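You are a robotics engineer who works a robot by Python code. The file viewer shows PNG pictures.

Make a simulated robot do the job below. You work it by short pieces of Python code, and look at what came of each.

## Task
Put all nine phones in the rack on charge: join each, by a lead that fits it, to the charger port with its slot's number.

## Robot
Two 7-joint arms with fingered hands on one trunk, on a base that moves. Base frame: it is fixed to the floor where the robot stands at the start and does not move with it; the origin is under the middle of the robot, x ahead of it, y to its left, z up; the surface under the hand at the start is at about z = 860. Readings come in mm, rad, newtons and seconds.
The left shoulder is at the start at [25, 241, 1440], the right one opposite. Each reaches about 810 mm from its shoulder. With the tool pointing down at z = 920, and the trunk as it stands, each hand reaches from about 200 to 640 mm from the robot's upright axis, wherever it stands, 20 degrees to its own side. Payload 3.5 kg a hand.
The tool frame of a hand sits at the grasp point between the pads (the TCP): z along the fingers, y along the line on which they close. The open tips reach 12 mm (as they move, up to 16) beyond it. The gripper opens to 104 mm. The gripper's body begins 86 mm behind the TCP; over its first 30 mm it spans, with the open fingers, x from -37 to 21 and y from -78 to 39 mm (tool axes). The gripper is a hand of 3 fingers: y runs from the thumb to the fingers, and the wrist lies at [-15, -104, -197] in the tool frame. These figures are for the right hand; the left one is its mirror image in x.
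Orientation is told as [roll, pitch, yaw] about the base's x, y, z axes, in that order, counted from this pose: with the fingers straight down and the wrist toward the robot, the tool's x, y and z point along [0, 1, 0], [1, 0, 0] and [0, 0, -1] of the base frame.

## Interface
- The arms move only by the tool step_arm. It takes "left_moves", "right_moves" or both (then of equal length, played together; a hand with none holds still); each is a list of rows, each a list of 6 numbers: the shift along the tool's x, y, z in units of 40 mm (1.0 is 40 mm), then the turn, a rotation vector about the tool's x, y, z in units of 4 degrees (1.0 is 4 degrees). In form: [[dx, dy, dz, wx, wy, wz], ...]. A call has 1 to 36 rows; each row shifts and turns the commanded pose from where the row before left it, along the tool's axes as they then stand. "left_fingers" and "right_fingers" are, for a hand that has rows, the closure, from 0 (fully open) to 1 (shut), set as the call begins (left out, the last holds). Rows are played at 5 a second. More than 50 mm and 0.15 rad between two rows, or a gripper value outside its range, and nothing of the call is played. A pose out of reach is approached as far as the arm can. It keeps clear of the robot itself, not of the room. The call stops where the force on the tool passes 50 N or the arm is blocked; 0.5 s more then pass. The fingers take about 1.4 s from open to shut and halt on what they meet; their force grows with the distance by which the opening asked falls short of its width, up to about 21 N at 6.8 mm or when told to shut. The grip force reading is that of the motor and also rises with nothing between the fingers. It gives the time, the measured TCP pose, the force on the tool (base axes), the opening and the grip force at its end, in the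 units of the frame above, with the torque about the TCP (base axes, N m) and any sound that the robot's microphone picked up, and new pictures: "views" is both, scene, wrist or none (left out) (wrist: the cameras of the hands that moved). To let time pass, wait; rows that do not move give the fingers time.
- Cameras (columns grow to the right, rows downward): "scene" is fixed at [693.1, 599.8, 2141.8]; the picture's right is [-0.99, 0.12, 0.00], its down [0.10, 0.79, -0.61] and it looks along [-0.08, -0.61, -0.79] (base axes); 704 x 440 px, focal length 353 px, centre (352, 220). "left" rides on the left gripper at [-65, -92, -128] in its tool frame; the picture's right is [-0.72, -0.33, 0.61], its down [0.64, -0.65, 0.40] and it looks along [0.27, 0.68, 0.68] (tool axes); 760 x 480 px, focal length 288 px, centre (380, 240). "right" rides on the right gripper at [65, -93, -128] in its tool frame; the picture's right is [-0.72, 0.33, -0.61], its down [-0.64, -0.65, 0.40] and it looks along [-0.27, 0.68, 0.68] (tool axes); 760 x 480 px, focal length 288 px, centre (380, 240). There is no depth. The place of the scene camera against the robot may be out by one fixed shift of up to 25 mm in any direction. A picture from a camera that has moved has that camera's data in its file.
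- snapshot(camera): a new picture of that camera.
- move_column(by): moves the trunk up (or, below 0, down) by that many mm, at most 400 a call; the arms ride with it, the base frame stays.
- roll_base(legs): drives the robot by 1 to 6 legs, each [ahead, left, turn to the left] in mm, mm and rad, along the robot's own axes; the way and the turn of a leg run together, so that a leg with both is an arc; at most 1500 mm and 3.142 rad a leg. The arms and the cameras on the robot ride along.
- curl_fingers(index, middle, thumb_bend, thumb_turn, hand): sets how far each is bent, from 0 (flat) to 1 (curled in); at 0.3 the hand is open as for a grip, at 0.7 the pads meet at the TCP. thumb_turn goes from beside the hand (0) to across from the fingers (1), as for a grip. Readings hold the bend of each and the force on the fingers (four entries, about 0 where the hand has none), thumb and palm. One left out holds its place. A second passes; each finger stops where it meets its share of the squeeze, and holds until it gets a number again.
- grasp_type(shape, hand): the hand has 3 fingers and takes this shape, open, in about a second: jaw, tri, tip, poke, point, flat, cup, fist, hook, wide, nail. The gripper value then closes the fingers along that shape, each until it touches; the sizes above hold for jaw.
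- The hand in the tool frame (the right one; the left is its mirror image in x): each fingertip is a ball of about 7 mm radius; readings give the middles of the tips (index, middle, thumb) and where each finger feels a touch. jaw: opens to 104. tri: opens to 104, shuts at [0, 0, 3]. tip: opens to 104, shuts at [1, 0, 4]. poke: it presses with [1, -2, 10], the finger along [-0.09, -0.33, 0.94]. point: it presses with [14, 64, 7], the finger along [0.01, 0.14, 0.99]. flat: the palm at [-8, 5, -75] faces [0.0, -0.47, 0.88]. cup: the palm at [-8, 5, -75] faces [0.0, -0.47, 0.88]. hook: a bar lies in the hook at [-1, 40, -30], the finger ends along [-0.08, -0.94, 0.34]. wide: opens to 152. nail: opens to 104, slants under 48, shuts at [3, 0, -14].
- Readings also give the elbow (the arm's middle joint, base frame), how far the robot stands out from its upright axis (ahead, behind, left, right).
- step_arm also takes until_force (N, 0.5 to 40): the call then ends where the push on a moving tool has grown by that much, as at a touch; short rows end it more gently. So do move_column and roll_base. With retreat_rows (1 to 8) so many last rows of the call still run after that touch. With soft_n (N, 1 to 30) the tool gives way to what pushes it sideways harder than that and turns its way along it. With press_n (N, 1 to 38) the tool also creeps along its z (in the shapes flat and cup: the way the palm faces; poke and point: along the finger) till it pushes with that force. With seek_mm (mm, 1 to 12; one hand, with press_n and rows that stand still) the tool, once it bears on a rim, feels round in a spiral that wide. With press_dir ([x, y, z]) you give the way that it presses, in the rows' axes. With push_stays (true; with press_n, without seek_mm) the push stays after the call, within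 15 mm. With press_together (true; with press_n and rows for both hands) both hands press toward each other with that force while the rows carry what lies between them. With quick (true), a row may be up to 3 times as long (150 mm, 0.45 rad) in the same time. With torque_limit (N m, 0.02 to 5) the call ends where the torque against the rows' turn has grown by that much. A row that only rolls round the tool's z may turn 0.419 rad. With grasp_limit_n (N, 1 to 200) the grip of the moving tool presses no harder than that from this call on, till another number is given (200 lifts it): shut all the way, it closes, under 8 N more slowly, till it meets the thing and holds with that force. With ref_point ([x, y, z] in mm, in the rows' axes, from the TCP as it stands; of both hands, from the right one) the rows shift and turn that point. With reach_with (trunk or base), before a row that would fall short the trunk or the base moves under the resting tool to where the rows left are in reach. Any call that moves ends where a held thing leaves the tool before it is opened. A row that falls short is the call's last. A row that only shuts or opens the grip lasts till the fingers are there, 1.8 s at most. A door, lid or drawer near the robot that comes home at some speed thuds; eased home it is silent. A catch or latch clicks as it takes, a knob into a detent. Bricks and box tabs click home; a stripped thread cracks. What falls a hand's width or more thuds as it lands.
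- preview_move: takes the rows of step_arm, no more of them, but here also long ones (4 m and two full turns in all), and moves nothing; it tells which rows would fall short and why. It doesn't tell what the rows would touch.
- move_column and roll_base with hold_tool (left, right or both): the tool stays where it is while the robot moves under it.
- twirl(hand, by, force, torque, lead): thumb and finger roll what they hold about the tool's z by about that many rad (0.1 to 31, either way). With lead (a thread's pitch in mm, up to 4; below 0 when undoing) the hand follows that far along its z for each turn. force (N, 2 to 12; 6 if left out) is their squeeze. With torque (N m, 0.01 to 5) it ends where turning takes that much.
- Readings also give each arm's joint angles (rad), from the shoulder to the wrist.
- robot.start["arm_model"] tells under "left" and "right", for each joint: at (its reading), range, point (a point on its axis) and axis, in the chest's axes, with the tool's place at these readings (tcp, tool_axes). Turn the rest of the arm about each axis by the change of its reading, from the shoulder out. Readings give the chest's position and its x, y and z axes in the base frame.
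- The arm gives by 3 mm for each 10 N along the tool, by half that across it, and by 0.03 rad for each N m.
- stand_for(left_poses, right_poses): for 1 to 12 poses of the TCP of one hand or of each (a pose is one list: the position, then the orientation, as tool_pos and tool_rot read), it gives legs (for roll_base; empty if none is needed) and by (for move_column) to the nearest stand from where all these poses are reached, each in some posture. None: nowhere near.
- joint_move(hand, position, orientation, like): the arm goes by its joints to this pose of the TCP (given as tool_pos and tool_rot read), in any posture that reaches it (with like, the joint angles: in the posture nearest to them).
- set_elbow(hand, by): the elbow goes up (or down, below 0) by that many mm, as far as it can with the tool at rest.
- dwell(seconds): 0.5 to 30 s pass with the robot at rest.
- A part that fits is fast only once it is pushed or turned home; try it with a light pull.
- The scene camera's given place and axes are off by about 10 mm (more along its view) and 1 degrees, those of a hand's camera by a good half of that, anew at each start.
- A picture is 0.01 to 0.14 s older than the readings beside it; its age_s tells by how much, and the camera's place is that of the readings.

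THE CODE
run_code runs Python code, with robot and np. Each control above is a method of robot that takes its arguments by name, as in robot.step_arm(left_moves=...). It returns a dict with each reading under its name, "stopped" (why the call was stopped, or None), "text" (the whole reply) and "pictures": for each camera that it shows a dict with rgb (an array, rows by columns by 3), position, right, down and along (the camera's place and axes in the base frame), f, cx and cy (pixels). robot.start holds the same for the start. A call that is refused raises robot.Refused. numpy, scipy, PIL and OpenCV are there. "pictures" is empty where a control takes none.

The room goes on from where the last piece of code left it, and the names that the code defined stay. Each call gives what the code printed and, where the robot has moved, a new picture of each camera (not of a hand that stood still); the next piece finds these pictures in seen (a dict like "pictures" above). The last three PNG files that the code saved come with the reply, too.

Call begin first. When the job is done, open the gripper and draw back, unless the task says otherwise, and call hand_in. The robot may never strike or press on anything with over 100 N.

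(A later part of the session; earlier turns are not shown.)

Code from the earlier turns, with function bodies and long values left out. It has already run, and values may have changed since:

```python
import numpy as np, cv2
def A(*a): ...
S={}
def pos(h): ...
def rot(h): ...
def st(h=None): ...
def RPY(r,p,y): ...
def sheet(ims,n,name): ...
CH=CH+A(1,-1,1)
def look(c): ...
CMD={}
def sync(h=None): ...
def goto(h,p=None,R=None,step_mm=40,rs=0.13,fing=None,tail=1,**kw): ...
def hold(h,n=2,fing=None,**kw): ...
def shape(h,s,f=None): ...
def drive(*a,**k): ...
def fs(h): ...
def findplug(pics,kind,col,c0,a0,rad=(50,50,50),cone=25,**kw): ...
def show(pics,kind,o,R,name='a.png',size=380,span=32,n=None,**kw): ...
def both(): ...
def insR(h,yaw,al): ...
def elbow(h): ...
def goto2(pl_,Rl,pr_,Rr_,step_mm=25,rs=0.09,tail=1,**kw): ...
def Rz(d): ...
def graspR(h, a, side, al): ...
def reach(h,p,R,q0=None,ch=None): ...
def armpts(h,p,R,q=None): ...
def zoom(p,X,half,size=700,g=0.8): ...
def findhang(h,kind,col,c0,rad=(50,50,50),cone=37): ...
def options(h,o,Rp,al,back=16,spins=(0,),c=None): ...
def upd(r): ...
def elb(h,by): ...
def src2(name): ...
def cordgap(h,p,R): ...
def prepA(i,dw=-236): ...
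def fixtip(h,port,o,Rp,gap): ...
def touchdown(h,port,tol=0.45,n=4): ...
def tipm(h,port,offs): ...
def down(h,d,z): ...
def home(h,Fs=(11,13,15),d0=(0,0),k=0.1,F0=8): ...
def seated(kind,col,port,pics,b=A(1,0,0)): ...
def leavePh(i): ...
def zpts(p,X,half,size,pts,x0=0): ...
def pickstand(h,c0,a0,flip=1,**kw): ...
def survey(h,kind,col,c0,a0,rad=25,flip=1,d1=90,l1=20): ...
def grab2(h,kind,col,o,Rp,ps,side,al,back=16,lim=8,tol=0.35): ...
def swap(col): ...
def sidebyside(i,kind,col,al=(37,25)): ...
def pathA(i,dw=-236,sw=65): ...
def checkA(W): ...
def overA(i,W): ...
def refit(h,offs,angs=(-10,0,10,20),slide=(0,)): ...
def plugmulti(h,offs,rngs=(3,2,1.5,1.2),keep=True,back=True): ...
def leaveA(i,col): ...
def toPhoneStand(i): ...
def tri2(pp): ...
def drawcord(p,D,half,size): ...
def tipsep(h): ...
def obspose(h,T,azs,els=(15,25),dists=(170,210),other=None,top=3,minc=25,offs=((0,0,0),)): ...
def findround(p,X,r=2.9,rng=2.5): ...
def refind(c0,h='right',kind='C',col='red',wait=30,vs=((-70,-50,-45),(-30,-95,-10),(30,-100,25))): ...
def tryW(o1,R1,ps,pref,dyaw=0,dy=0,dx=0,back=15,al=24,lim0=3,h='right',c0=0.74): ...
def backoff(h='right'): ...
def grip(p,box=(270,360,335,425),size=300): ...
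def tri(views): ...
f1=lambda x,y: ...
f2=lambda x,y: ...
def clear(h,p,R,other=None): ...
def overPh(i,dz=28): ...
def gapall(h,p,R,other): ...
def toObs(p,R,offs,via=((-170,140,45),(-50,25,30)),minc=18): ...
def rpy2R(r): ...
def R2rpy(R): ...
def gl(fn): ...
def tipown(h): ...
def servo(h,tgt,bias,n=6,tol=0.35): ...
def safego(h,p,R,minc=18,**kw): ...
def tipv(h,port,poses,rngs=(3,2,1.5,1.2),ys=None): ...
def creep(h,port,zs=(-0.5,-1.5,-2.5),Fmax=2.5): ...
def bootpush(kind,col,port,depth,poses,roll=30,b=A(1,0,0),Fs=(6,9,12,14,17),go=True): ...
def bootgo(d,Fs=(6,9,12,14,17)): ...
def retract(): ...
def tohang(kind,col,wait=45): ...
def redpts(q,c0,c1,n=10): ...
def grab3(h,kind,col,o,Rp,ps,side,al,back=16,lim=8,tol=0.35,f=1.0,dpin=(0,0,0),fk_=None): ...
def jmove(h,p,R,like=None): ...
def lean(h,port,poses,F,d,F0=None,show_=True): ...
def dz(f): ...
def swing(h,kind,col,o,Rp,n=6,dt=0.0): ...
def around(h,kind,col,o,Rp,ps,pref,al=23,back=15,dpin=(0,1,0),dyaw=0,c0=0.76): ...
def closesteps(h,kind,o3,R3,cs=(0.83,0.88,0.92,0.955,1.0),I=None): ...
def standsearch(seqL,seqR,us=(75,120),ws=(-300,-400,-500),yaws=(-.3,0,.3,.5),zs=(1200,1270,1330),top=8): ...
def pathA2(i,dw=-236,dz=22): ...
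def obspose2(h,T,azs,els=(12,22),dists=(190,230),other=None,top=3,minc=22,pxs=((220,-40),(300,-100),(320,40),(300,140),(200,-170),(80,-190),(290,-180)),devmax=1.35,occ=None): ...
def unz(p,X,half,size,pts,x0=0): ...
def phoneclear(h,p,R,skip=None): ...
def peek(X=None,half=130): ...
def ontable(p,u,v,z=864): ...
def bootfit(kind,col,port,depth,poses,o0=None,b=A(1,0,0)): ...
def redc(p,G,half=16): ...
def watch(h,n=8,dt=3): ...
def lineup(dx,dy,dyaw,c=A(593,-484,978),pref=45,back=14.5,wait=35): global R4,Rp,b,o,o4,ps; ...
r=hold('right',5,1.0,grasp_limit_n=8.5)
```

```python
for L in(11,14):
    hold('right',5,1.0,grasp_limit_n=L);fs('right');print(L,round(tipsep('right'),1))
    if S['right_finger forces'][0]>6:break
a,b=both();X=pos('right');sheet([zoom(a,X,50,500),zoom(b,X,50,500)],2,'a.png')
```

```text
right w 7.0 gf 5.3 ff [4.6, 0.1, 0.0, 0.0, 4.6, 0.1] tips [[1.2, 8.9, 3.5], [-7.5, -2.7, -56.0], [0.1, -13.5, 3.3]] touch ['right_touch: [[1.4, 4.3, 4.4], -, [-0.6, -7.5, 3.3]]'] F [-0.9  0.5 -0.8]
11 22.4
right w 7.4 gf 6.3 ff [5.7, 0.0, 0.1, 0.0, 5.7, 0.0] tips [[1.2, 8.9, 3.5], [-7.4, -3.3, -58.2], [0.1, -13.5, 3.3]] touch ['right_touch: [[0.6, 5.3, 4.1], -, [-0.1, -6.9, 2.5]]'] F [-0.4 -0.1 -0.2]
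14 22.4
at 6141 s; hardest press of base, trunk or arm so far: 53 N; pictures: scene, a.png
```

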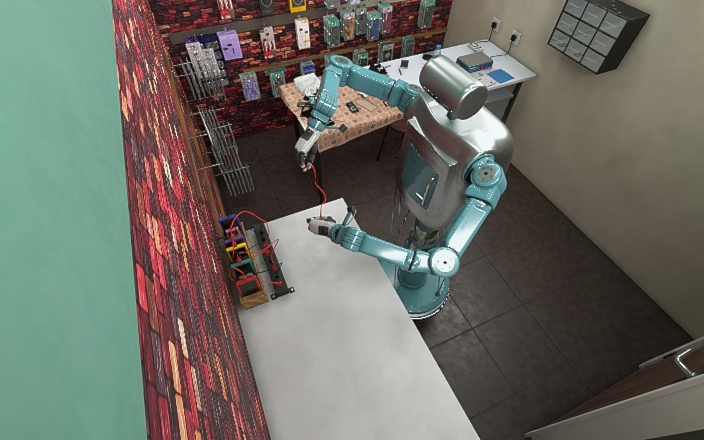

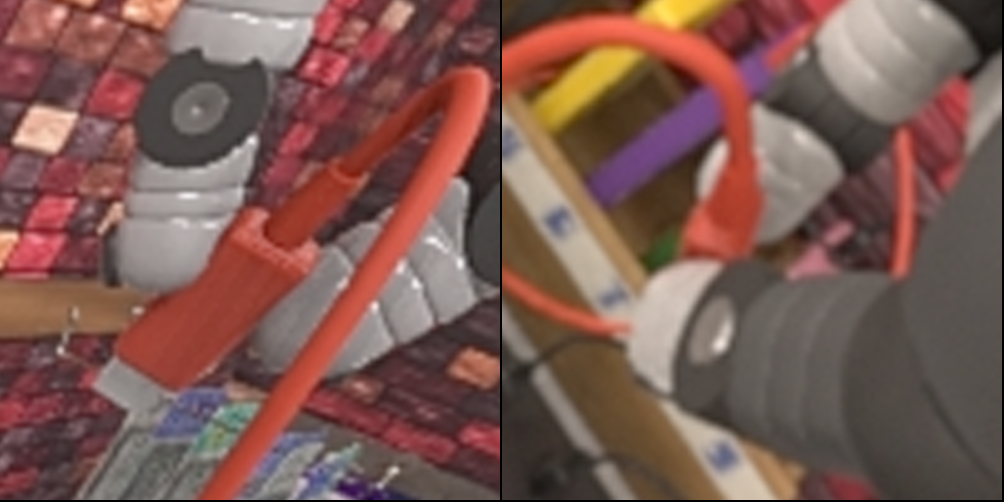

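```python
hold('right',4,1.0,grasp_limit_n=15);fs('right');sync()
hold('left',4,0.55);sync('left');goto('left',(605,-280,1130),step_mm=12);fs('right')
goto('right',(600,-520,1240),RPY(0,-10,0),step_mm=6,rs=0.03);fs('right')
shape('left','tip',0.72);goto('left',(600,-320,1020),RPY(-28,-3,-10),step_mm=25)
drive(90,-400,-0.2,hold_tool='both')
upd(robot.dwell(seconds=30));upd(robot.dwell(seconds=15));fs('right')
o,Rp,ps=findhang('left','A','red',(590,-478,955),cone=50,rad=(60,60,60))
options('left',o,Rp,45);show(ps,'A',o,Rp,size=420,span=45);st();print(tipsep('right'))
```

```text
right w 7.5 gf 6.8 ff [5.9, 0.1, 0.1, 0.1, 6.0, 0.0] tips [[1.2, 8.9, 3.5], [-7.4, -3.3, -58.2], [0.1, -13.5, 3.3]] touch ['right_touch: [[1.4, 4.5, 3.7], -, [-0.1, -6.7, 3.3]]'] F [ 0.7  0.1 -0.3]
right w 8.5 gf 7.0 ff [5.8, 0.1, 0.1, 0.1, 5.9, 0.0] tips [[1.2, 8.9, 3.5], [-7.4, -3.3, -58.2], [-0.2, -12.0, 2.8]] touch ['right_touch: [[0.5, 4.2, 4.8], -, [-0.3, -7.0, 3.3]]'] F [0.  0.1 0.1]
right w 7.8 gf 6.4 ff [5.9, 0.0, 0.0, 0.1, 5.9, 0.1] tips [[1.2, 8.9, 3.5], [-7.4, -3.3, -58.2], [0.9, -11.9, 3.1]] touch ['right_touch: [[0.9, 4.9, 4.4], -, [-0.4, -7.3, 2.9]]'] F [-0.3  0.1  0.1]
right w 6.0 gf 6.4 ff [5.7, 0.0, 0.0, 0.0, 5.8, 0.1] tips [[2.3, 9.2, 4.0], [-8.0, -2.3, -58.6], [1.2, -11.9, 2.8]] touch ['right_touch: [[2.0, 4.6, 4.3], -, [0.6, -6.3, 3.2]]'] F [ 0.6  0.4 -0.3]
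hanging [ 601.32 -463.37  923.43] a [ 0.43  0.13 -0.89] b [0.9  0.02 0.44] c [ 0.08 -0.99 -0.1 ] {'n': 231, 'med': 0.18, 'good': 226, 'sh': [[-0.2, -1.2], [2.8, 1.2]], 'alt': [226, 223, 223, 74], 'coarse': 0.96}
spin 0 k 2 s 1 across W rpy [-38. -26.   1.] cord dir [ 0.56  0.44 -0.71] e 0.0 mg 0.4 el [ 196. -187. 1026.] wr [ 433. -335. 1023.]
spin 0 k 1 s 1 across T rpy [-71.  -6.  94.] cord dir [ 0.94  0.1  -0.32] e 35.5 mg 0.03 el [ 265. -322. 1079.] wr [ 401. -556. 1009.]
spin 0 k 1 s -1 across T rpy [-19.   6. -86.] cord dir [ 0.32 -0.1  -0.94] e 0.0 mg 0.53 el [ 446. -216. 1200.] wr [ 666. -375. 1129.]
left p [ 660.37 -386.92  944.9 ] rpy [-25.    0.2 -39.9] F [-0.2  1.1 -0.3] w 29.5 gf 0.0 q [ 1.02  0.56 -1.21  1.15  1.58 -0.74 -0.07]
right p [ 598.34 -516.69 1240.9 ] rpy [-0.3 -9.8  0.6] F [-0.3 -0.1 -0.3] w 6.0 gf 6.7 q [ 1.93  0.39 -1.64  1.8   1.07 -1.29  1.32]
base [  94.51 -402.41   -0.19] chest [ 109.15 -405.46 1328.7 ] t 6206.1 stopped None
21.162703040963365
at 6206 s; hardest press of base, trunk or arm so far: 53 N; pictures: scene, right, left, a.png
```

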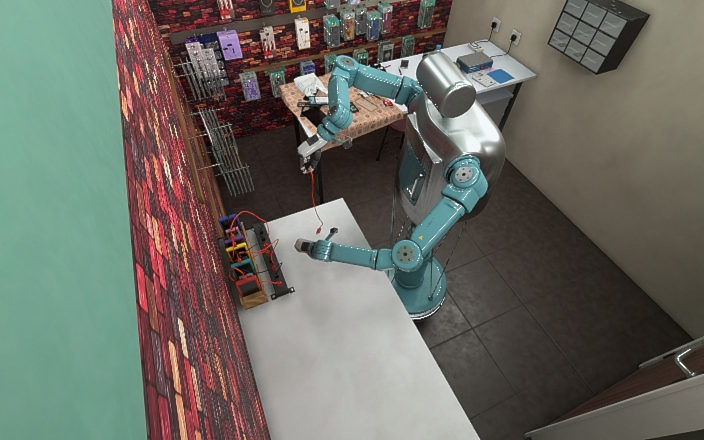

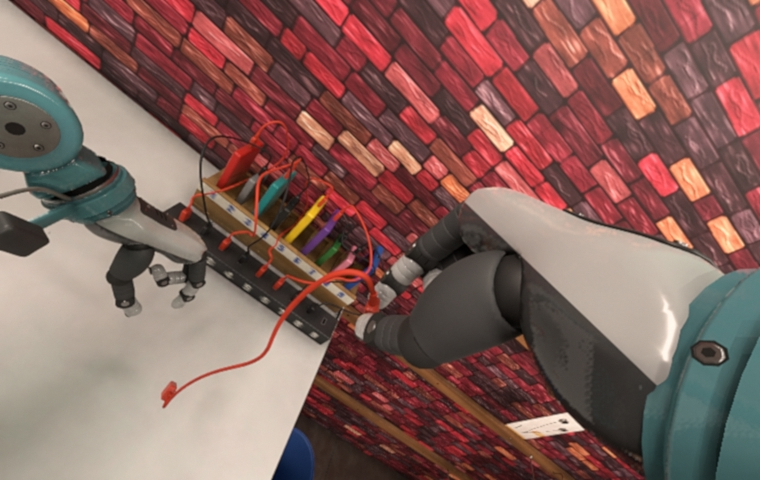

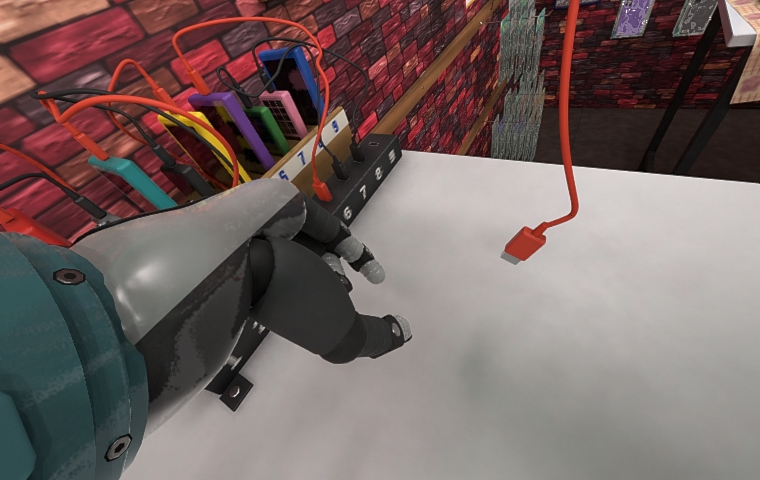

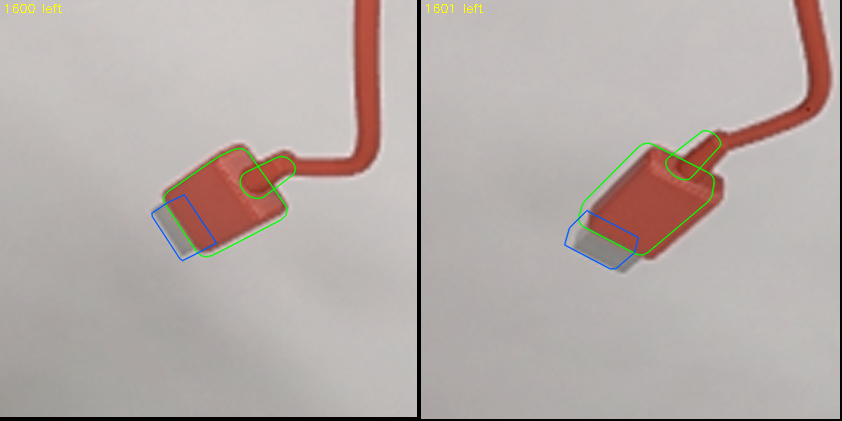

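```python
pr_=pos('right');q0=np.array(S['left_joint angles'])
for sp in(35,45,55,65):
    Z=Rz(sp);p2=A(625,-520,1265);o_=p2+Z@(o-pr_);Rp_=Z@Rp
    R=graspR('left',Rp_[:,0],-Rp_[:,1],45);G=o_-16*Rp_[:,0];q=q0
    rr=reach('right',p2,Z@rot('right'))
    print('spin',sp,'o',o_.round(),np.degrees(R2rpy(R)).round(),'right',rr['e'],rr['mg'],rr['el'],rr['q'])
    for p_,R_ in ((G+Rp_[:,1]*70,R),(G,R)):
        r=reach('left',A(*p_),R_,q);q=r['q'];print('   ',r['e'],r['mg'],r['el'],r['wr'],q.round(2),round(clear('left',p_,R_,armpts('right',p2,Z@rot('right'),rr['q']))))
```

```text
spin 35 o [ 597. -475.  948.] [-19.   6. -51.] right 0.0 0.87 [ 331. -808. 1385.] [ 1.82  0.47 -1.48  1.55  1.49 -0.98  0.34]
    0.0 0.81 [ 454. -130. 1217.] [ 649. -328. 1184.] [ 1.2   0.41 -1.3   1.14  1.5  -0.95  0.01] 117
    0.0 0.8 [ 446. -135. 1197.] [ 599. -365. 1154.] [ 1.13  0.39 -1.37  1.3   1.34 -0.86  0.24] 86
spin 45 o [ 589. -480.  948.] [-19.   6. -41.] right 0.0 0.86 [ 336. -806. 1371.] [ 1.75  0.46 -1.39  1.46  1.64 -1.    0.03]
    0.0 0.9 [ 447. -105. 1213.] [ 616. -327. 1184.] [ 1.17  0.5  -1.33  1.36  1.3  -0.9   0.39] 117
    0.0 0.82 [ 442. -128. 1192.] [ 572. -372. 1154.] [ 1.11  0.42 -1.38  1.42  1.11 -0.86  0.59] 86
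spin 55 o [ 583. -487.  948.] [-19.   6. -31.] right 0.0 0.82 [ 343. -797. 1358.] [ 1.7   0.42 -1.3   1.34  1.76 -1.08 -0.26]
    0.0 0.94 [ 438.  -92. 1202.] [ 582. -331. 1184.] [ 1.12  0.54 -1.3   1.52  1.05 -0.94  0.75] 117
    0.0 0.81 [ 436. -128. 1180.] [ 547. -384. 1154.] [ 1.06  0.41 -1.34  1.51  0.88 -0.93  0.9 ] 86
spin 65 o [ 578. -495.  948.] [-19.   6. -21.] right 0.0 0.76 [ 352. -782. 1350.] [ 1.66  0.36 -1.23  1.2   1.87 -1.2  -0.52]
    0.0 0.86 [ 428.  -90. 1184.] [ 550. -342. 1184.] [ 1.03  0.54 -1.23  1.65  0.82 -1.05  1.04] 117
    0.0 0.77 [ 426. -137. 1162.] [ 525. -399. 1154.] [ 0.99  0.37 -1.28  1.57  0.68 -1.05  1.14] 86
at 6206 s; hardest press of base, trunk or arm so far: 53 N; pictures: none, as the robot has not moved
```

```python
Z=Rz(45);p2=A(625,-520,1265);o_=p2+Z@(o-pr_);Rp_=Z@Rp
goto('left',(650,-360,985),RPY(-20,3,-40),step_mm=20)
goto('right',p2,Z@CMD['right'][1],step_mm=2,rs=0.025);fs('right')
upd(robot.dwell(seconds=30));upd(robot.dwell(seconds=30))
V=[]
for p_,R_ in ((o_+A(70,90,10),RPY(-25,0,-40)),(o_+A(5,110,10),RPY(-25,0,0)),(o_+A(40,85,40),RPY(-19,6,-25))):
    goto('left',p_,R_,step_mm=15,rs=0.08,tail=4);V.append(look('left'))
o,Rp,info=findplug(V,'A','red',o_,Rp_[:,0],rad=(25,25,25),cone=20,shift=0.6);print(o,Rp.round(2),info);ps=V
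show(V,'A',o,Rp,size=400,span=40);options('left',o,Rp,45);fs('right')
```

```text
right w 6.0 gf 7.2 ff [5.7, 0.0, 0.0, 0.0, 5.8, 0.0] tips [[2.3, 9.2, 4.0], [-8.0, -2.3, -58.6], [1.2, -11.9, 2.8]] touch ['right_touch: [[1.7, 4.8, 4.7], -, [0.4, -6.6, 3.7]]'] F [-0.8  0.3 -0.3]
[ 586.85 -477.55  946.59] [[ 0.23  0.66  0.72]
 [ 0.38  0.62 -0.68]
 [-0.9   0.43 -0.11]] {'n': 394, 'med': 0.09, 'good': 389, 'sh': [[0.6, 0.0], [0.0, -0.2], [0.1, 0.2]], 'alt': [389, 389, 389, 89], 'coarse': 0.99}
spin 0 k 2 s 1 across W rpy [-38. -26.  43.] cord dir [ 0.55  0.43 -0.71] e 0.0 mg 0.37 el [ 322. -222. 1070.] wr [ 377. -495. 1048.]
spin 0 k 1 s -1 across T rpy [-19.   6. -44.] cord dir [ 0.33 -0.11 -0.94] e 0.0 mg 0.8 el [ 435. -129. 1181.] wr [ 577. -369. 1153.]
right w 7.5 gf 7.1 ff [5.7, 0.0, 0.0, 0.1, 5.8, 0.1] tips [[1.6, 10.6, 3.6], [-8.0, -2.3, -58.6], [1.0, -12.1, 2.9]] touch ['right_touch: [[2.5, 5.4, 3.3], -, [0.9, -6.4, 2.7]]'] F [-0.5  0.7  0.1]
at 6280 s; hardest press of base, trunk or arm so far: 53 N; pictures: scene, right, left, a.png
```

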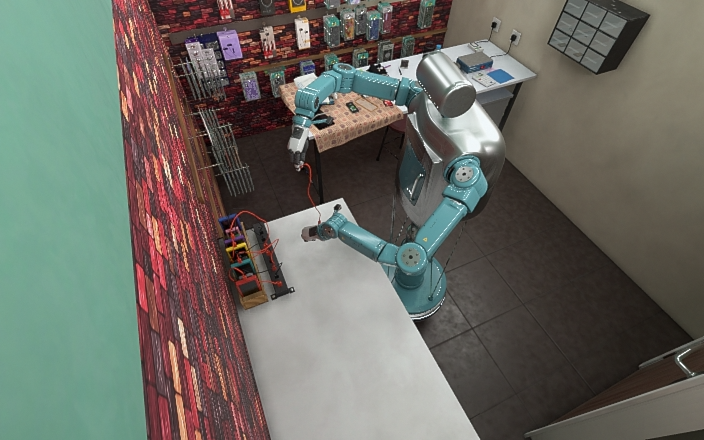

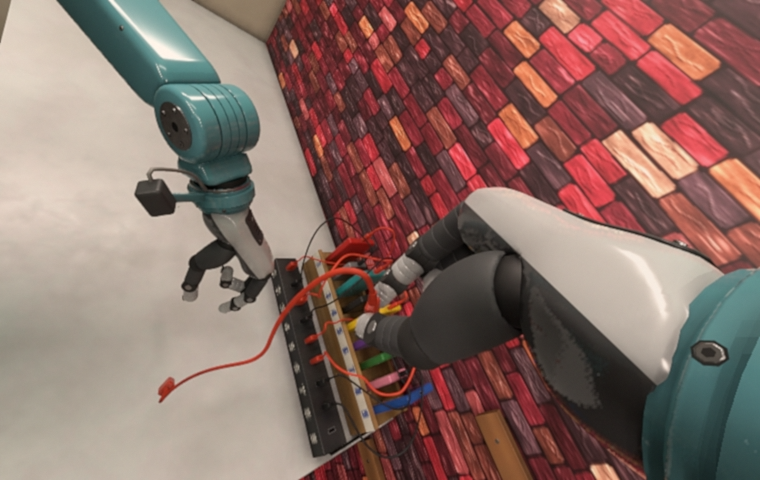

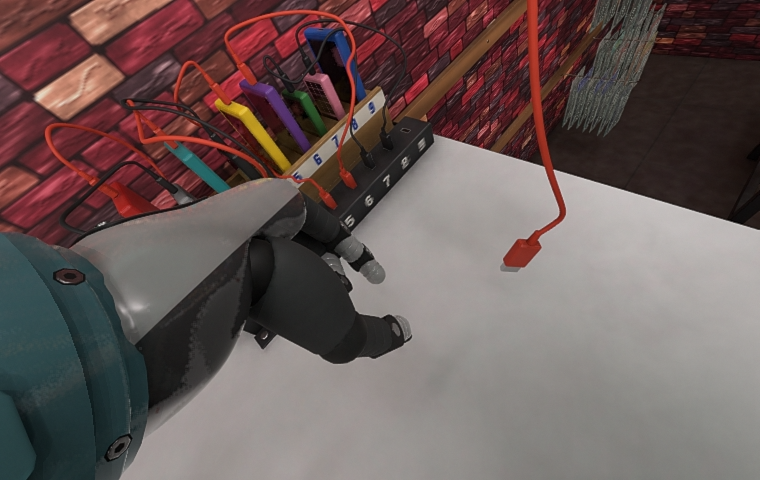

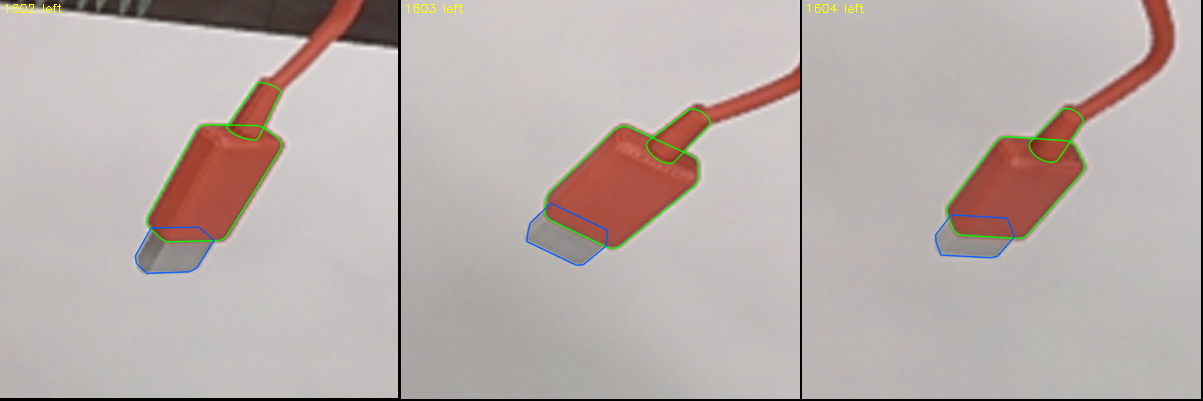

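```python
ok=grab3('left','A','red',o,Rp,ps,-Rp[:,1],44,lim=10,tol=0.6,f=1.0);print(ok,tipsep('left'),tipsep('right'));st()
```

```text
views {'n': 584, 'med': 0.09, 'good': 577, 'sh': [[0.7, -0.1], [0.0, -0.4], [0.1, 0.2], [0.2, 0.5], [0.4, 0.0]]}
off [-6.35  1.15  8.69] moved [-0.4  0.  -0.8] {'n': 65, 'med': 0.12, 'good': 63}
off [-1.27 -0.4  -0.69] moved [ 0.2  0.4 -0.7] {'n': 44, 'med': 0.15, 'good': 43}
left w 1.7 gf 2.9 ff [3.4, 0.0, 0.0, 0.0, 3.3, 0.0] tips [[-0.8, 8.2, 4.8], [9.3, -3.7, -51.5], [-0.6, -11.1, 2.7]] touch ['left_touch: [[-0.4, 3.0, 3.7], -, [-0.5, -5.1, 3.7]]'] F [-0.3  1.1  0.5]
left w 2.6 gf 10.1 ff [10.1, 0.1, 0.0, 0.1, 10.0, 0.1] tips [[-1.0, 7.1, 4.6], [9.5, -3.0, -58.2], [0.0, -9.7, 3.4]] touch ['left_touch: [[-0.8, 3.1, 4.3], -, [-1.0, -5.2, 3.2]]'] F [-0.1  0.2 -0.8]
True 16.872462772221485 22.612828217629037
left p [ 586.75 -482.01  962.6 ] rpy [-18.4   6.6 -43.5] F [-0.1  0.2 -0.8] w 2.6 gf 10.1 q [ 1.07  0.39 -1.29  1.38  1.13 -0.92  0.46]
right p [ 624.91 -520.96 1262.8 ] rpy [-0.5 -9.9 45.8] F [-0.3  0.2 -0.2] w 6.9 gf 6.7 q [ 1.77  0.46 -1.43  1.46  1.66 -0.98  0.03]
base [  94.51 -402.41   -0.19] chest [ 108.82 -403.39 1330.7 ] t 6289.8 stopped None
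at 6290 s; hardest press of base, trunk or arm so far: 53 N; pictures: scene, left, a.png
```

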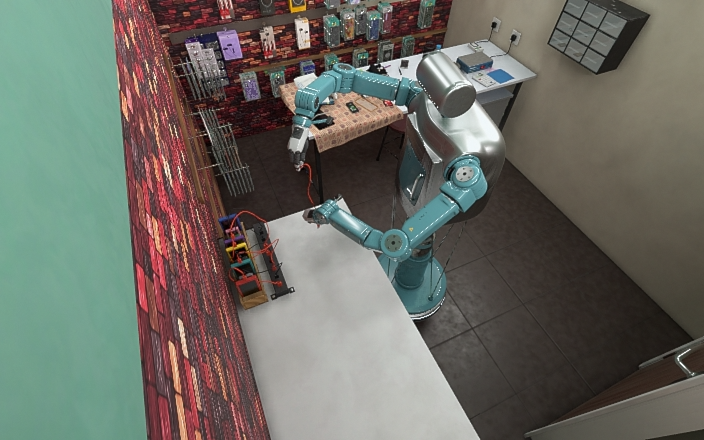

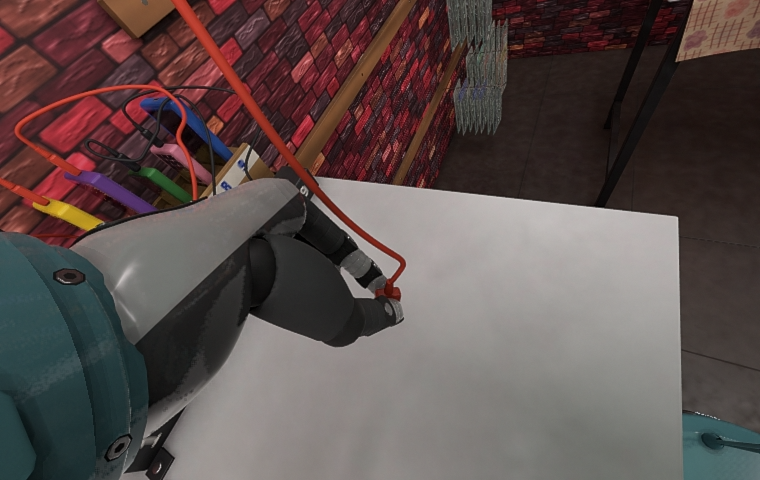

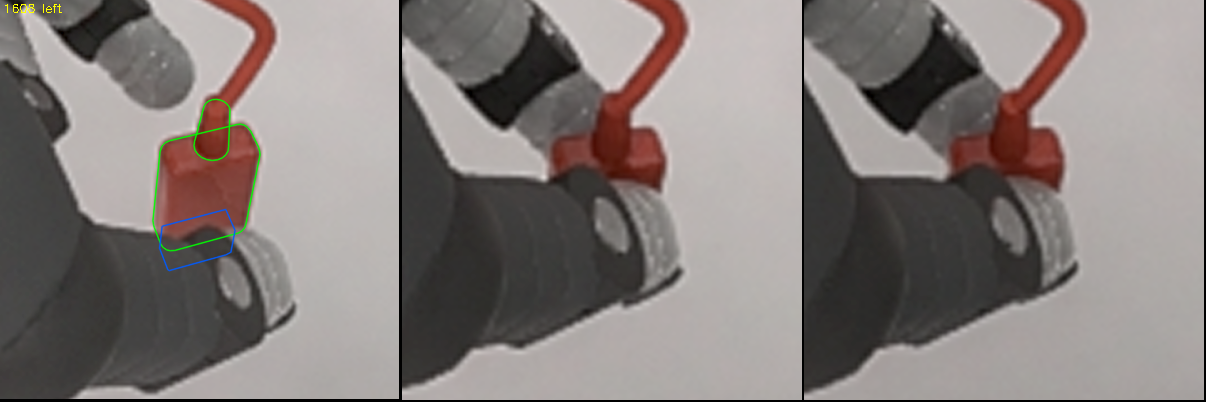

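```python
i=8
hold('left',2,1.0,grasp_limit_n=11)
goto2((595,-480,990),insR('left',-25,35),(630,-580,1220),RPY(8,-8,25),step_mm=10,rs=0.05,tail=0);print(tipsep('right'))
M=sidebyside(i,'C','red',al=(44,35));print(tipsep('left'),tipsep('right'));st()
```

```text
22.612828217629037
[ 363. -135. 1058.] [ 425. -977. 1227.]
left o [ 8.47 -1.08 15.31] al 44.5 tilt_y -0.9 b [-0.71 -0.07  0.7 ] pinch in plug [-14.35  -1.47   0.76] {'n': 301, 'med': 0.22, 'good': 244, 'sh': [[-0.2, -0.2], [-0.5, -0.6], [-0.2, 0.4], [0.5, 0.3]]}
right o [-7.53 -0.71 16.13] al 37.6 tilt_y -1.7 b [-0.01  1.    0.03] pinch in plug [-14.48  -1.23   1.02] {'n': 222, 'med': 0.12, 'good': 202, 'sh': [[0.5, -0.4], [-0.4, 0.5], [0.1, -0.2], [0.2, 0.1]]}
left w 1.5 gf 11.2 ff [10.7, 0.1, 0.1, 0.0, 10.7, 0.0] tips [[-2.7, 5.0, 4.4], [9.1, -2.7, -58.7], [-1.7, -10.9, 3.7]] touch ['left_touch: [[-3.0, 2.7, 4.1], -, [-3.9, -5.6, 3.5]]'] F [0.3 0.2 0.2]
right w 8.8 gf 6.7 ff [5.9, 0.1, 0.0, 0.0, 6.0, 0.1] tips [[1.0, 9.7, 3.6], [-8.0, -2.3, -58.6], [1.3, -12.0, 2.2]] touch ['right_touch: [[0.7, 6.1, 4.1], -, [0.9, -6.4, 3.0]]'] F [ 1.2  0.1 -0.2]
15.94678651014053 21.747183725714923
left p [ 659.16 -490.28 1055.7 ] rpy [-40.2  -0.2  -0.1] F [0.3 0.2 0.2] w 1.5 gf 11.2 q [ 1.04  0.65 -0.8   1.93  0.93 -1.15  1.22]
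right p [ 661.29 -631.2   984.6 ] rpy [24.8 -0.1 -0.3] F [ 1.2  0.1 -0.2] w 8.8 gf 6.7 q [ 1.57  0.69 -1.63  1.87  0.87 -0.92  1.56]
base [ 118.19 -559.37   -0.  ] chest [ 157.04 -559.12 1220.8 ] t 6312.5 stopped None
at 6313 s; hardest press of base, trunk or arm so far: 53 N; pictures: scene, right, left, a.png
```

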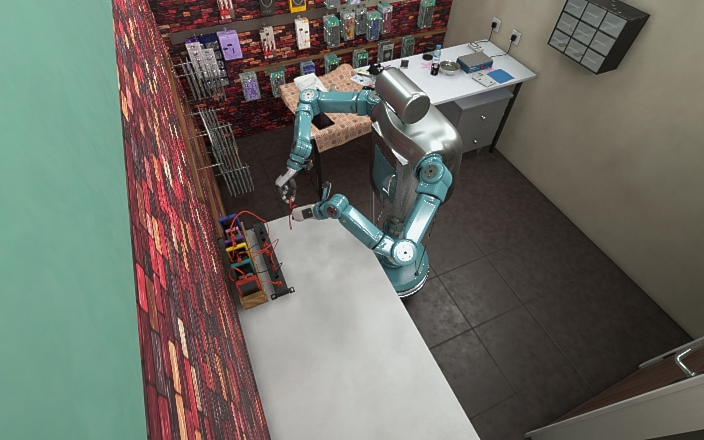

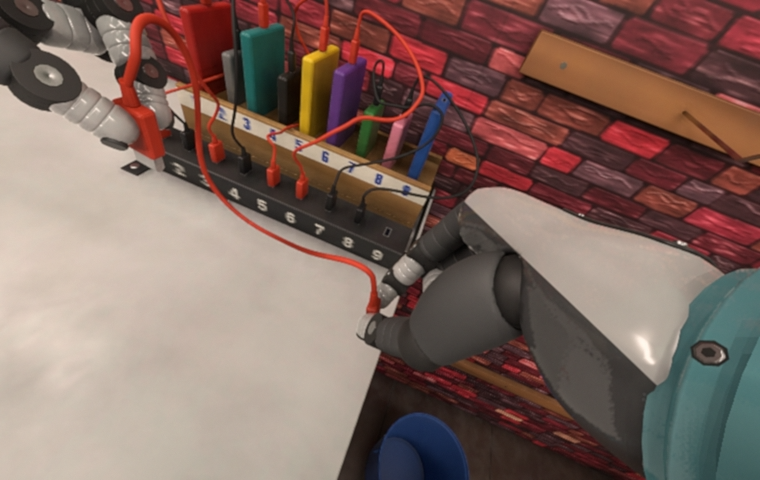

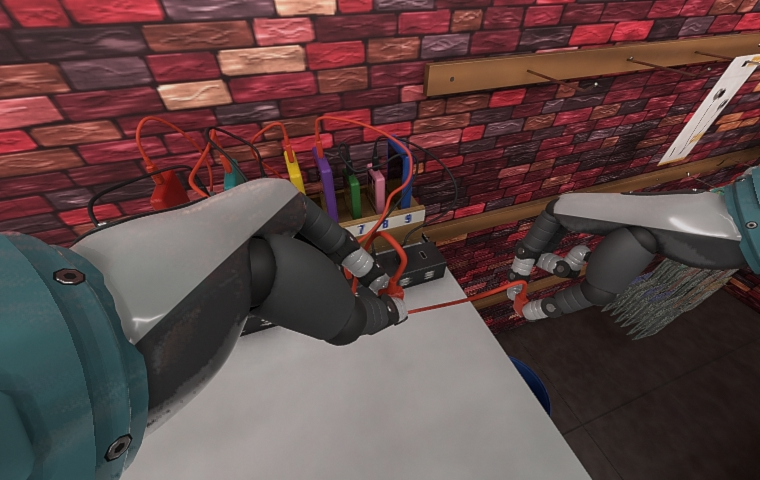

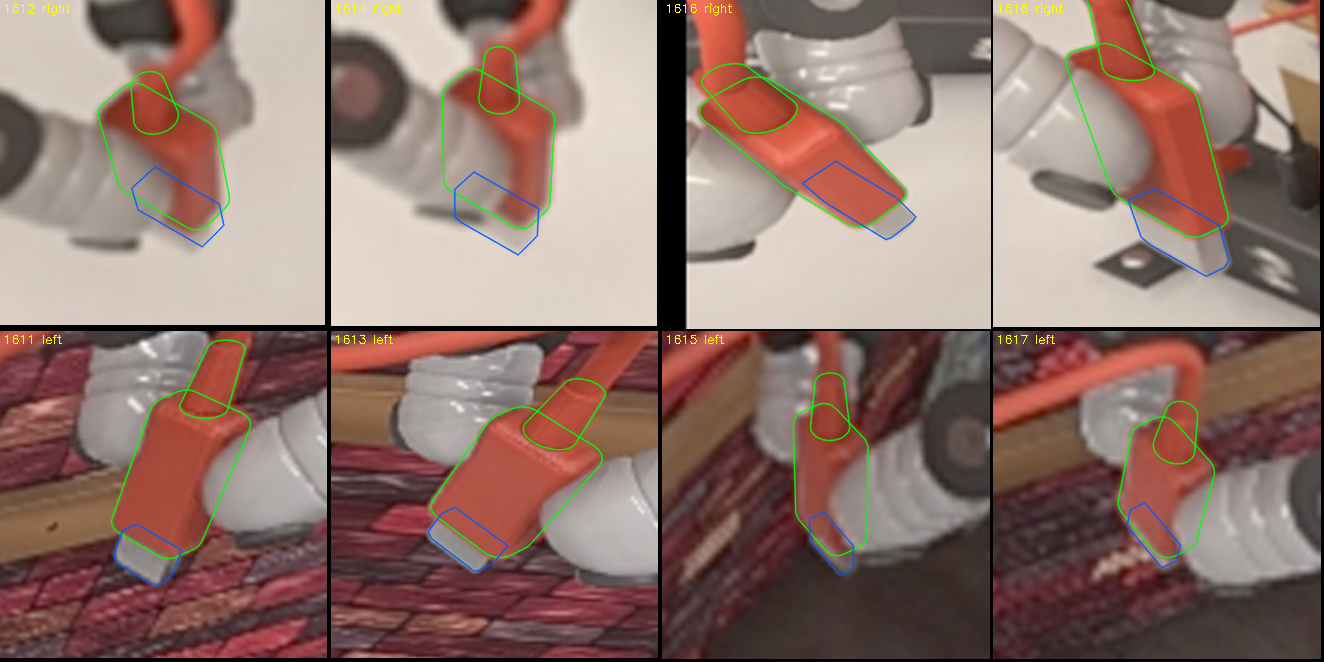

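```python
st()
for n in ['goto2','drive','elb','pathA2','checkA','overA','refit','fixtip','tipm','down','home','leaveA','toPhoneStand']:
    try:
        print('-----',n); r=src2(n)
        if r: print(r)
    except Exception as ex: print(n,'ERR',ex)
```

```text
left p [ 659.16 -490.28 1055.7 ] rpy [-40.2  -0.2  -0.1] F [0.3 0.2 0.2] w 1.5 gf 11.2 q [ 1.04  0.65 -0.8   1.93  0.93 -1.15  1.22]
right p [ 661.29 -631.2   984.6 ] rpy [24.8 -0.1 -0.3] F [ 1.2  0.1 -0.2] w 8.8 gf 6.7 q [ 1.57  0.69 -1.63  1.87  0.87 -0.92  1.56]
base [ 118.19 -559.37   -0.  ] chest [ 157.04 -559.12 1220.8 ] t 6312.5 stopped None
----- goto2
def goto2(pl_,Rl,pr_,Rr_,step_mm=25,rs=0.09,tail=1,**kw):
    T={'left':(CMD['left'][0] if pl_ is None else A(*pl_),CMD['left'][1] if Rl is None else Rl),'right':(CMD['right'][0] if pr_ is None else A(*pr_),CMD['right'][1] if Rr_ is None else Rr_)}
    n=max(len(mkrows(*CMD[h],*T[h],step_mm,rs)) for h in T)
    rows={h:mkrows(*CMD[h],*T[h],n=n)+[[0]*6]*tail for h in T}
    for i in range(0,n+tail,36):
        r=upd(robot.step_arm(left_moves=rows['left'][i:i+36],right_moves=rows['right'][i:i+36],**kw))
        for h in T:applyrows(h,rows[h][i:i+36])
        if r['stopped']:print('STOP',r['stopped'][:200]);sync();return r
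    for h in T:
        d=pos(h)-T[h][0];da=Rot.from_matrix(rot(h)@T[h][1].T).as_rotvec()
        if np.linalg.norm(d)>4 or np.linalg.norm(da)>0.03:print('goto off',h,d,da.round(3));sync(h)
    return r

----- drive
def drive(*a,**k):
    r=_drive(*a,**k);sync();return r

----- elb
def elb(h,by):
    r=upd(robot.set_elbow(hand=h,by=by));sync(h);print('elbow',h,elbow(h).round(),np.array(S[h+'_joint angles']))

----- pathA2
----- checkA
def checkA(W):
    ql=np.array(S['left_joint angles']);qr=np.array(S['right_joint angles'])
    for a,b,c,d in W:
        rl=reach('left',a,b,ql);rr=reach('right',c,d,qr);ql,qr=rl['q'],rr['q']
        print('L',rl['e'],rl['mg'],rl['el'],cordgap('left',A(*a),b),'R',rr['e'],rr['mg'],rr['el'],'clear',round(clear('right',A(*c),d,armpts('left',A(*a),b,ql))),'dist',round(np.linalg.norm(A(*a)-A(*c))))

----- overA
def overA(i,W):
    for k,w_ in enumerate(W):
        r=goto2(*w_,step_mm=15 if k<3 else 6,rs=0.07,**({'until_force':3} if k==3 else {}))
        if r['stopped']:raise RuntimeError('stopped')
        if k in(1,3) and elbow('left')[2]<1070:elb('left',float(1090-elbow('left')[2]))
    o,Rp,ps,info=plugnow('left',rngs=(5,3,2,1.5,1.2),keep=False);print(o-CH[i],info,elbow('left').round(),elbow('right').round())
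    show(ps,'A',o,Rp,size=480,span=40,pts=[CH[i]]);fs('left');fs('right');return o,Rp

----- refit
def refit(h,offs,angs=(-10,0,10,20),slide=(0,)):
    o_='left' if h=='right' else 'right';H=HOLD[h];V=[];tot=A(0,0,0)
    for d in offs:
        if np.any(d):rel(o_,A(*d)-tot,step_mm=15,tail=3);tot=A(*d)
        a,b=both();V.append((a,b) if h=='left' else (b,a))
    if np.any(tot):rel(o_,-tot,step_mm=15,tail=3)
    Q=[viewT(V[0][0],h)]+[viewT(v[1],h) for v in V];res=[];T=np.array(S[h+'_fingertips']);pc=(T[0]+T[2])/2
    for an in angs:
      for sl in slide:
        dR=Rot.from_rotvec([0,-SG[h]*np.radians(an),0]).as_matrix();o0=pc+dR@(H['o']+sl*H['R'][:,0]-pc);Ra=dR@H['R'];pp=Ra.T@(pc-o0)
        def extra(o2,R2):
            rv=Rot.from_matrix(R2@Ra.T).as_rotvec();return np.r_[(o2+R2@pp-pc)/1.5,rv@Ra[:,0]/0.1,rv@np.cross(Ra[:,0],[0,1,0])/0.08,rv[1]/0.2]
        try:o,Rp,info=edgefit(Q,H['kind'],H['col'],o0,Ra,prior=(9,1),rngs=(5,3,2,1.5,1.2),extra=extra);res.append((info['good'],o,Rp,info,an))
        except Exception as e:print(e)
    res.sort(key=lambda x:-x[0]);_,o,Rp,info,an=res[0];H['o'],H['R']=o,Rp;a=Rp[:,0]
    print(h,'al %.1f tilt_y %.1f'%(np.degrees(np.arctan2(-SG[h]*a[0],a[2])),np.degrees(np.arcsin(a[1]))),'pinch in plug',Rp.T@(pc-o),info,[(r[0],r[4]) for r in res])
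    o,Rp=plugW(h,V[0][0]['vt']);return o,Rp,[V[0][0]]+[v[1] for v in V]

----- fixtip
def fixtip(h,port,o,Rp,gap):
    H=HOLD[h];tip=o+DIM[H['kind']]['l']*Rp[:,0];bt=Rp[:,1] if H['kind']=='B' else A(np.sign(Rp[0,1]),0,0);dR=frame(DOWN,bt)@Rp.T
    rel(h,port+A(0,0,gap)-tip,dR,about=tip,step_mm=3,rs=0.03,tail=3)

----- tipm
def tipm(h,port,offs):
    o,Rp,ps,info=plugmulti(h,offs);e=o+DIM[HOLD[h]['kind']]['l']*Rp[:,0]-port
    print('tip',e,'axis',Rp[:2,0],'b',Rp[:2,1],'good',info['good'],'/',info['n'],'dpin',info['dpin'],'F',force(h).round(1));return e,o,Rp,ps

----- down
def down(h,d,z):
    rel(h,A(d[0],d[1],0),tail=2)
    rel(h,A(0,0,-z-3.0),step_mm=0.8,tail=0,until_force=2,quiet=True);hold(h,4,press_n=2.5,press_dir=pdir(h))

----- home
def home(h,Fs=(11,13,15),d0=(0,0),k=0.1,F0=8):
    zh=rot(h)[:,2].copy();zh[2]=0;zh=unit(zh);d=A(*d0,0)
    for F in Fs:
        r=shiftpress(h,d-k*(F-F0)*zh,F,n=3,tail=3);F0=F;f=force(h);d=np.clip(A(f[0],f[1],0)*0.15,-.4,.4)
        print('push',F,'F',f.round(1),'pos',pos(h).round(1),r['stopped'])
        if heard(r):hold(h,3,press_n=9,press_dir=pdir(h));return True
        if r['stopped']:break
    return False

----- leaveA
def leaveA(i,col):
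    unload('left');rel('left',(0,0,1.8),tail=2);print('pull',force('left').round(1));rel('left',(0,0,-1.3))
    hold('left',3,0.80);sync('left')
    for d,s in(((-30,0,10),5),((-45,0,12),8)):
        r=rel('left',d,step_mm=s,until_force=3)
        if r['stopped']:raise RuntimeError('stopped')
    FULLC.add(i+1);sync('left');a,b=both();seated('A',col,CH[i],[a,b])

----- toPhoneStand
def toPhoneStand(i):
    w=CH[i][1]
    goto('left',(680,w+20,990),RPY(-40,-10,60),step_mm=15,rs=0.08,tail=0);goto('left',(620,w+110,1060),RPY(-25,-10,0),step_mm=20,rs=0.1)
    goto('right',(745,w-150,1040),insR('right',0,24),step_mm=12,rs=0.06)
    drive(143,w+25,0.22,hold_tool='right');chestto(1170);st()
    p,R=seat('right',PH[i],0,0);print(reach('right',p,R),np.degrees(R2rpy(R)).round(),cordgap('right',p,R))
at 6313 s; hardest press of base, trunk or arm so far: 53 N; pictures: none, as the robot has not moved
```

```python
import inspect
W=pathA2(8,dw=-228)
for w_ in W: print(np.round(w_[0]),np.degrees(R2rpy(w_[1])).round(),np.round(w_[2]),np.degrees(R2rpy(w_[3])).round())
elb('left',110.)
r=goto2((635,-560,1010),insR('left',0,44),(650,-735,1040),insR('right',0,25),step_mm=12,rs=0.06)
st();fs('left');fs('right')
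```

```text
[ 680. -655. 1005.] [-44.   0.  30.] [ 665. -853. 1010.] [ 20. -20.   5.]
[ 725. -655.  965.] [-46.   0.  65.] [ 700. -873.  970.] [ 15. -38.   8.]
[ 762. -631.  940.] [-44.  -1.  94.] [ 730. -856.  950.] [ 10. -50.  10.]
[ 812. -609.  936.] [-44.  -1.  94.] [ 745. -838.  950.] [ 10. -50.  10.]
elbow left [ 398. -117. 1188.] [ 1.56  0.83 -1.48  1.93  1.04 -0.77  1.52]
left p [ 635.12 -559.61 1010.5 ] rpy [-43.9   0.3   0.2] F [ 0.3 -0.2  0.3] w 1.5 gf 10.7 q [ 1.4   0.67 -1.47  1.96  0.71 -0.8   1.8 ]
right p [ 650.81 -734.54 1040.  ] rpy [24.9 -0.2  0.1] F [-0.3  0.3  0.8] w 7.9 gf 6.9 q [ 1.7   1.01 -1.6   1.96  1.18 -0.88  1.24]
base [ 118.19 -559.37   -0.  ] chest [ 158.69 -559.18 1220.1 ] t 6316.4 stopped None
left w 1.5 gf 10.7 ff [10.7, 0.0, 0.0, 0.1, 10.7, 0.0] tips [[-2.7, 5.0, 4.4], [9.1, -2.7, -58.7], [-2.9, -11.0, 3.5]] touch ['left_touch: [[-2.6, 2.9, 4.6], -, [-2.5, -4.8, 3.6]]'] F [ 0.3 -0.2  0.3]
right w 7.9 gf 6.9 ff [5.8, 0.0, 0.0, 0.0, 5.8, 0.1] tips [[2.1, 8.5, 4.2], [-8.0, -2.3, -58.6], [-0.8, -12.4, 3.0]] touch ['right_touch: [[0.5, 4.9, 3.3], -, [0.0, -7.0, 2.5]]'] F [-0.3  0.3  0.8]
at 6316 s; hardest press of base, trunk or arm so far: 53 N; pictures: scene, right, left
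```

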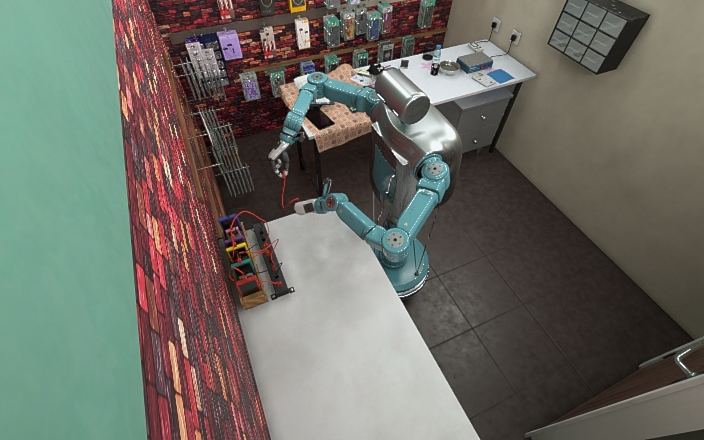

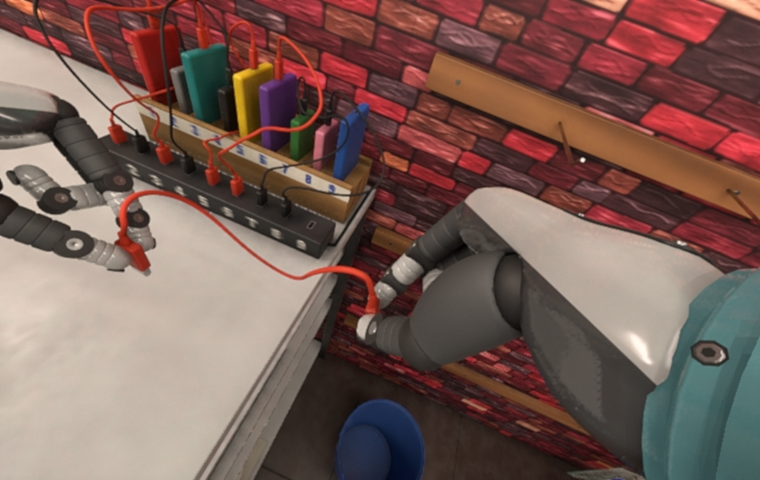

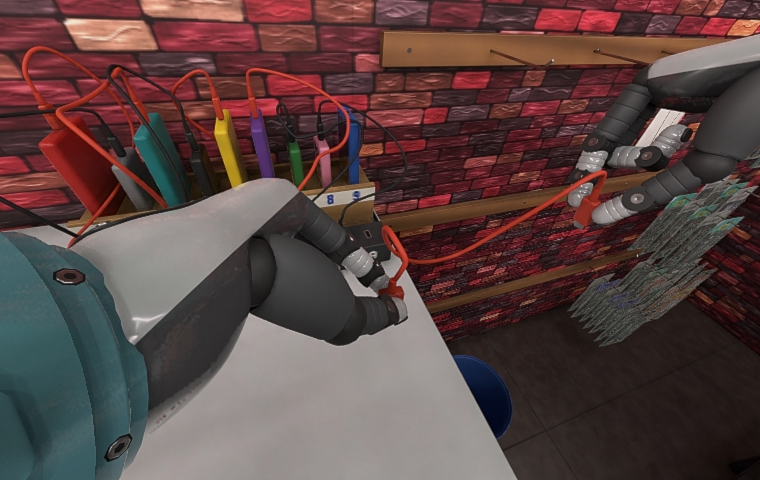

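```python
r=drive(141,CH[8][1]-215,-0.05,hold_tool='both');print(r['stopped']);st()
print(elbow('left').round(),elbow('right').round())
W=pathA2(8,dw=-228);checkA(W)
```

```text
None
left p [ 633.97 -558.23 1010.4 ] rpy [-43.8   0.3  -0.1] F [ 0.2 -0.7 -0.3] w 2.3 gf 11.2 q [ 1.41  1.47 -1.52  1.97  1.81 -0.45  0.58]
right p [ 650.97 -732.92 1041.  ] rpy [24.8  0.  -0.2] F [-0.6  0.3  0.2] w 7.8 gf 7.2 q [ 1.71  0.17 -1.6   1.69  0.92 -1.14  1.77]
base [ 138.77 -819.75   -0.05] chest [ 180.48 -822.53 1217.1 ] t 6322.9 stopped None
[ 287. -288. 1202.] [  488. -1102.  1224.]
L 0.0 0.3 [ 375. -337. 1145.] {2: 272, 3: 188, 1: 321, 4: 199, 5: 208, 6: 109, 7: 156, 8: 116} R 0.0 0.47 [  448. -1217.  1189.] clear 135 dist 199
L 0.0 0.34 [ 437. -426. 1086.] {2: 270, 3: 191, 1: 312, 4: 193, 5: 180, 6: 92, 7: 120, 8: 71} R 0.0 0.58 [  433. -1221.  1132.] clear 108 dist 219
L 0.0 0.07 [ 470. -512. 1071.] {2: 254, 3: 184, 1: 289, 4: 174, 5: 149, 6: 76, 7: 83, 8: 42} R 0.0 0.77 [  438. -1186.  1095.] clear 71 dist 227
L 0.0 0.26 [ 479. -522. 1083.] {2: 223, 3: 153, 1: 255, 4: 141, 5: 112, 6: 35, 7: 36, 8: -2} R 0.0 0.78 [  446. -1166.  1094.] clear 71 dist 238
at 6323 s; hardest press of base, trunk or arm so far: 53 N; pictures: scene
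```

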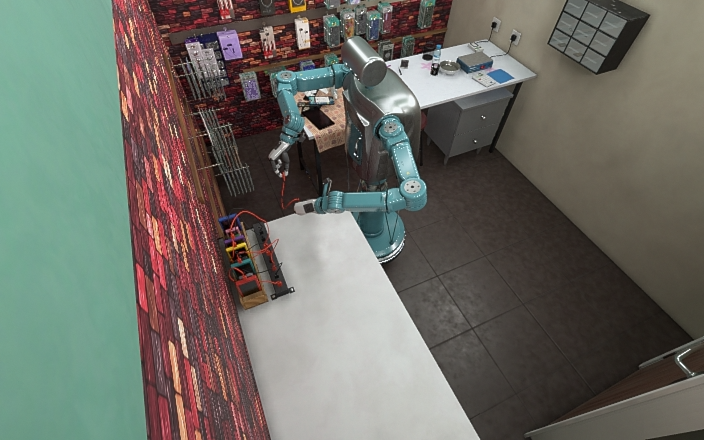

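```python
o,Rp=overA(8,W);st()
```

```text
[ 2.35  0.54 22.59] {'n': 87, 'med': 0.21, 'good': 73, 'dpin': [0.6, 0.2, -0.2], 'da': [-0.0, 0.3, -2.0], 'nloc': (26, 248)} [ 481. -519. 1099.] [  444. -1165.  1094.]
left w 2.4 gf 10.9 ff [10.9, 0.0, 0.0, 0.0, 11.0, 0.0] tips [[-1.9, 7.2, 4.6], [9.1, -2.7, -58.7], [-0.3, -10.7, 3.3]] touch ['left_touch: [[-1.4, 3.1, 4.9], -, [-2.7, -4.4, 3.7]]'] F [-0.8  0.4 -0.9]
right w 8.5 gf 6.9 ff [5.8, 0.0, 0.0, 0.0, 5.8, 0.0] tips [[0.8, 10.0, 4.3], [-8.0, -2.3, -58.6], [0.4, -12.0, 2.7]] touch ['right_touch: [[1.1, 6.1, 4.3], -, [0.4, -6.2, 2.0]]'] F [-0.7  0.9 -0.3]
left p [ 812.82 -607.9   936.6 ] rpy [-44.7  -1.   93.7] F [-0.8  0.4 -0.9] w 2.4 gf 10.9 q [ 1.25  0.36 -1.36  1.26  0.21 -1.73  2.79]
right p [ 746.28 -837.35  949.8 ] rpy [ 10.1 -50.1  10.1] F [-0.7  0.9 -0.3] w 8.5 gf 6.9 q [ 1.27  0.39 -1.77  1.61 -0.6  -0.98  2.05]
base [ 138.77 -819.75   -0.05] chest [ 180.36 -823.64 1219.9 ] t 6332.3 stopped None
at 6333 s; hardest press of base, trunk or arm so far: 53 N; pictures: scene, right, left, a.png
```

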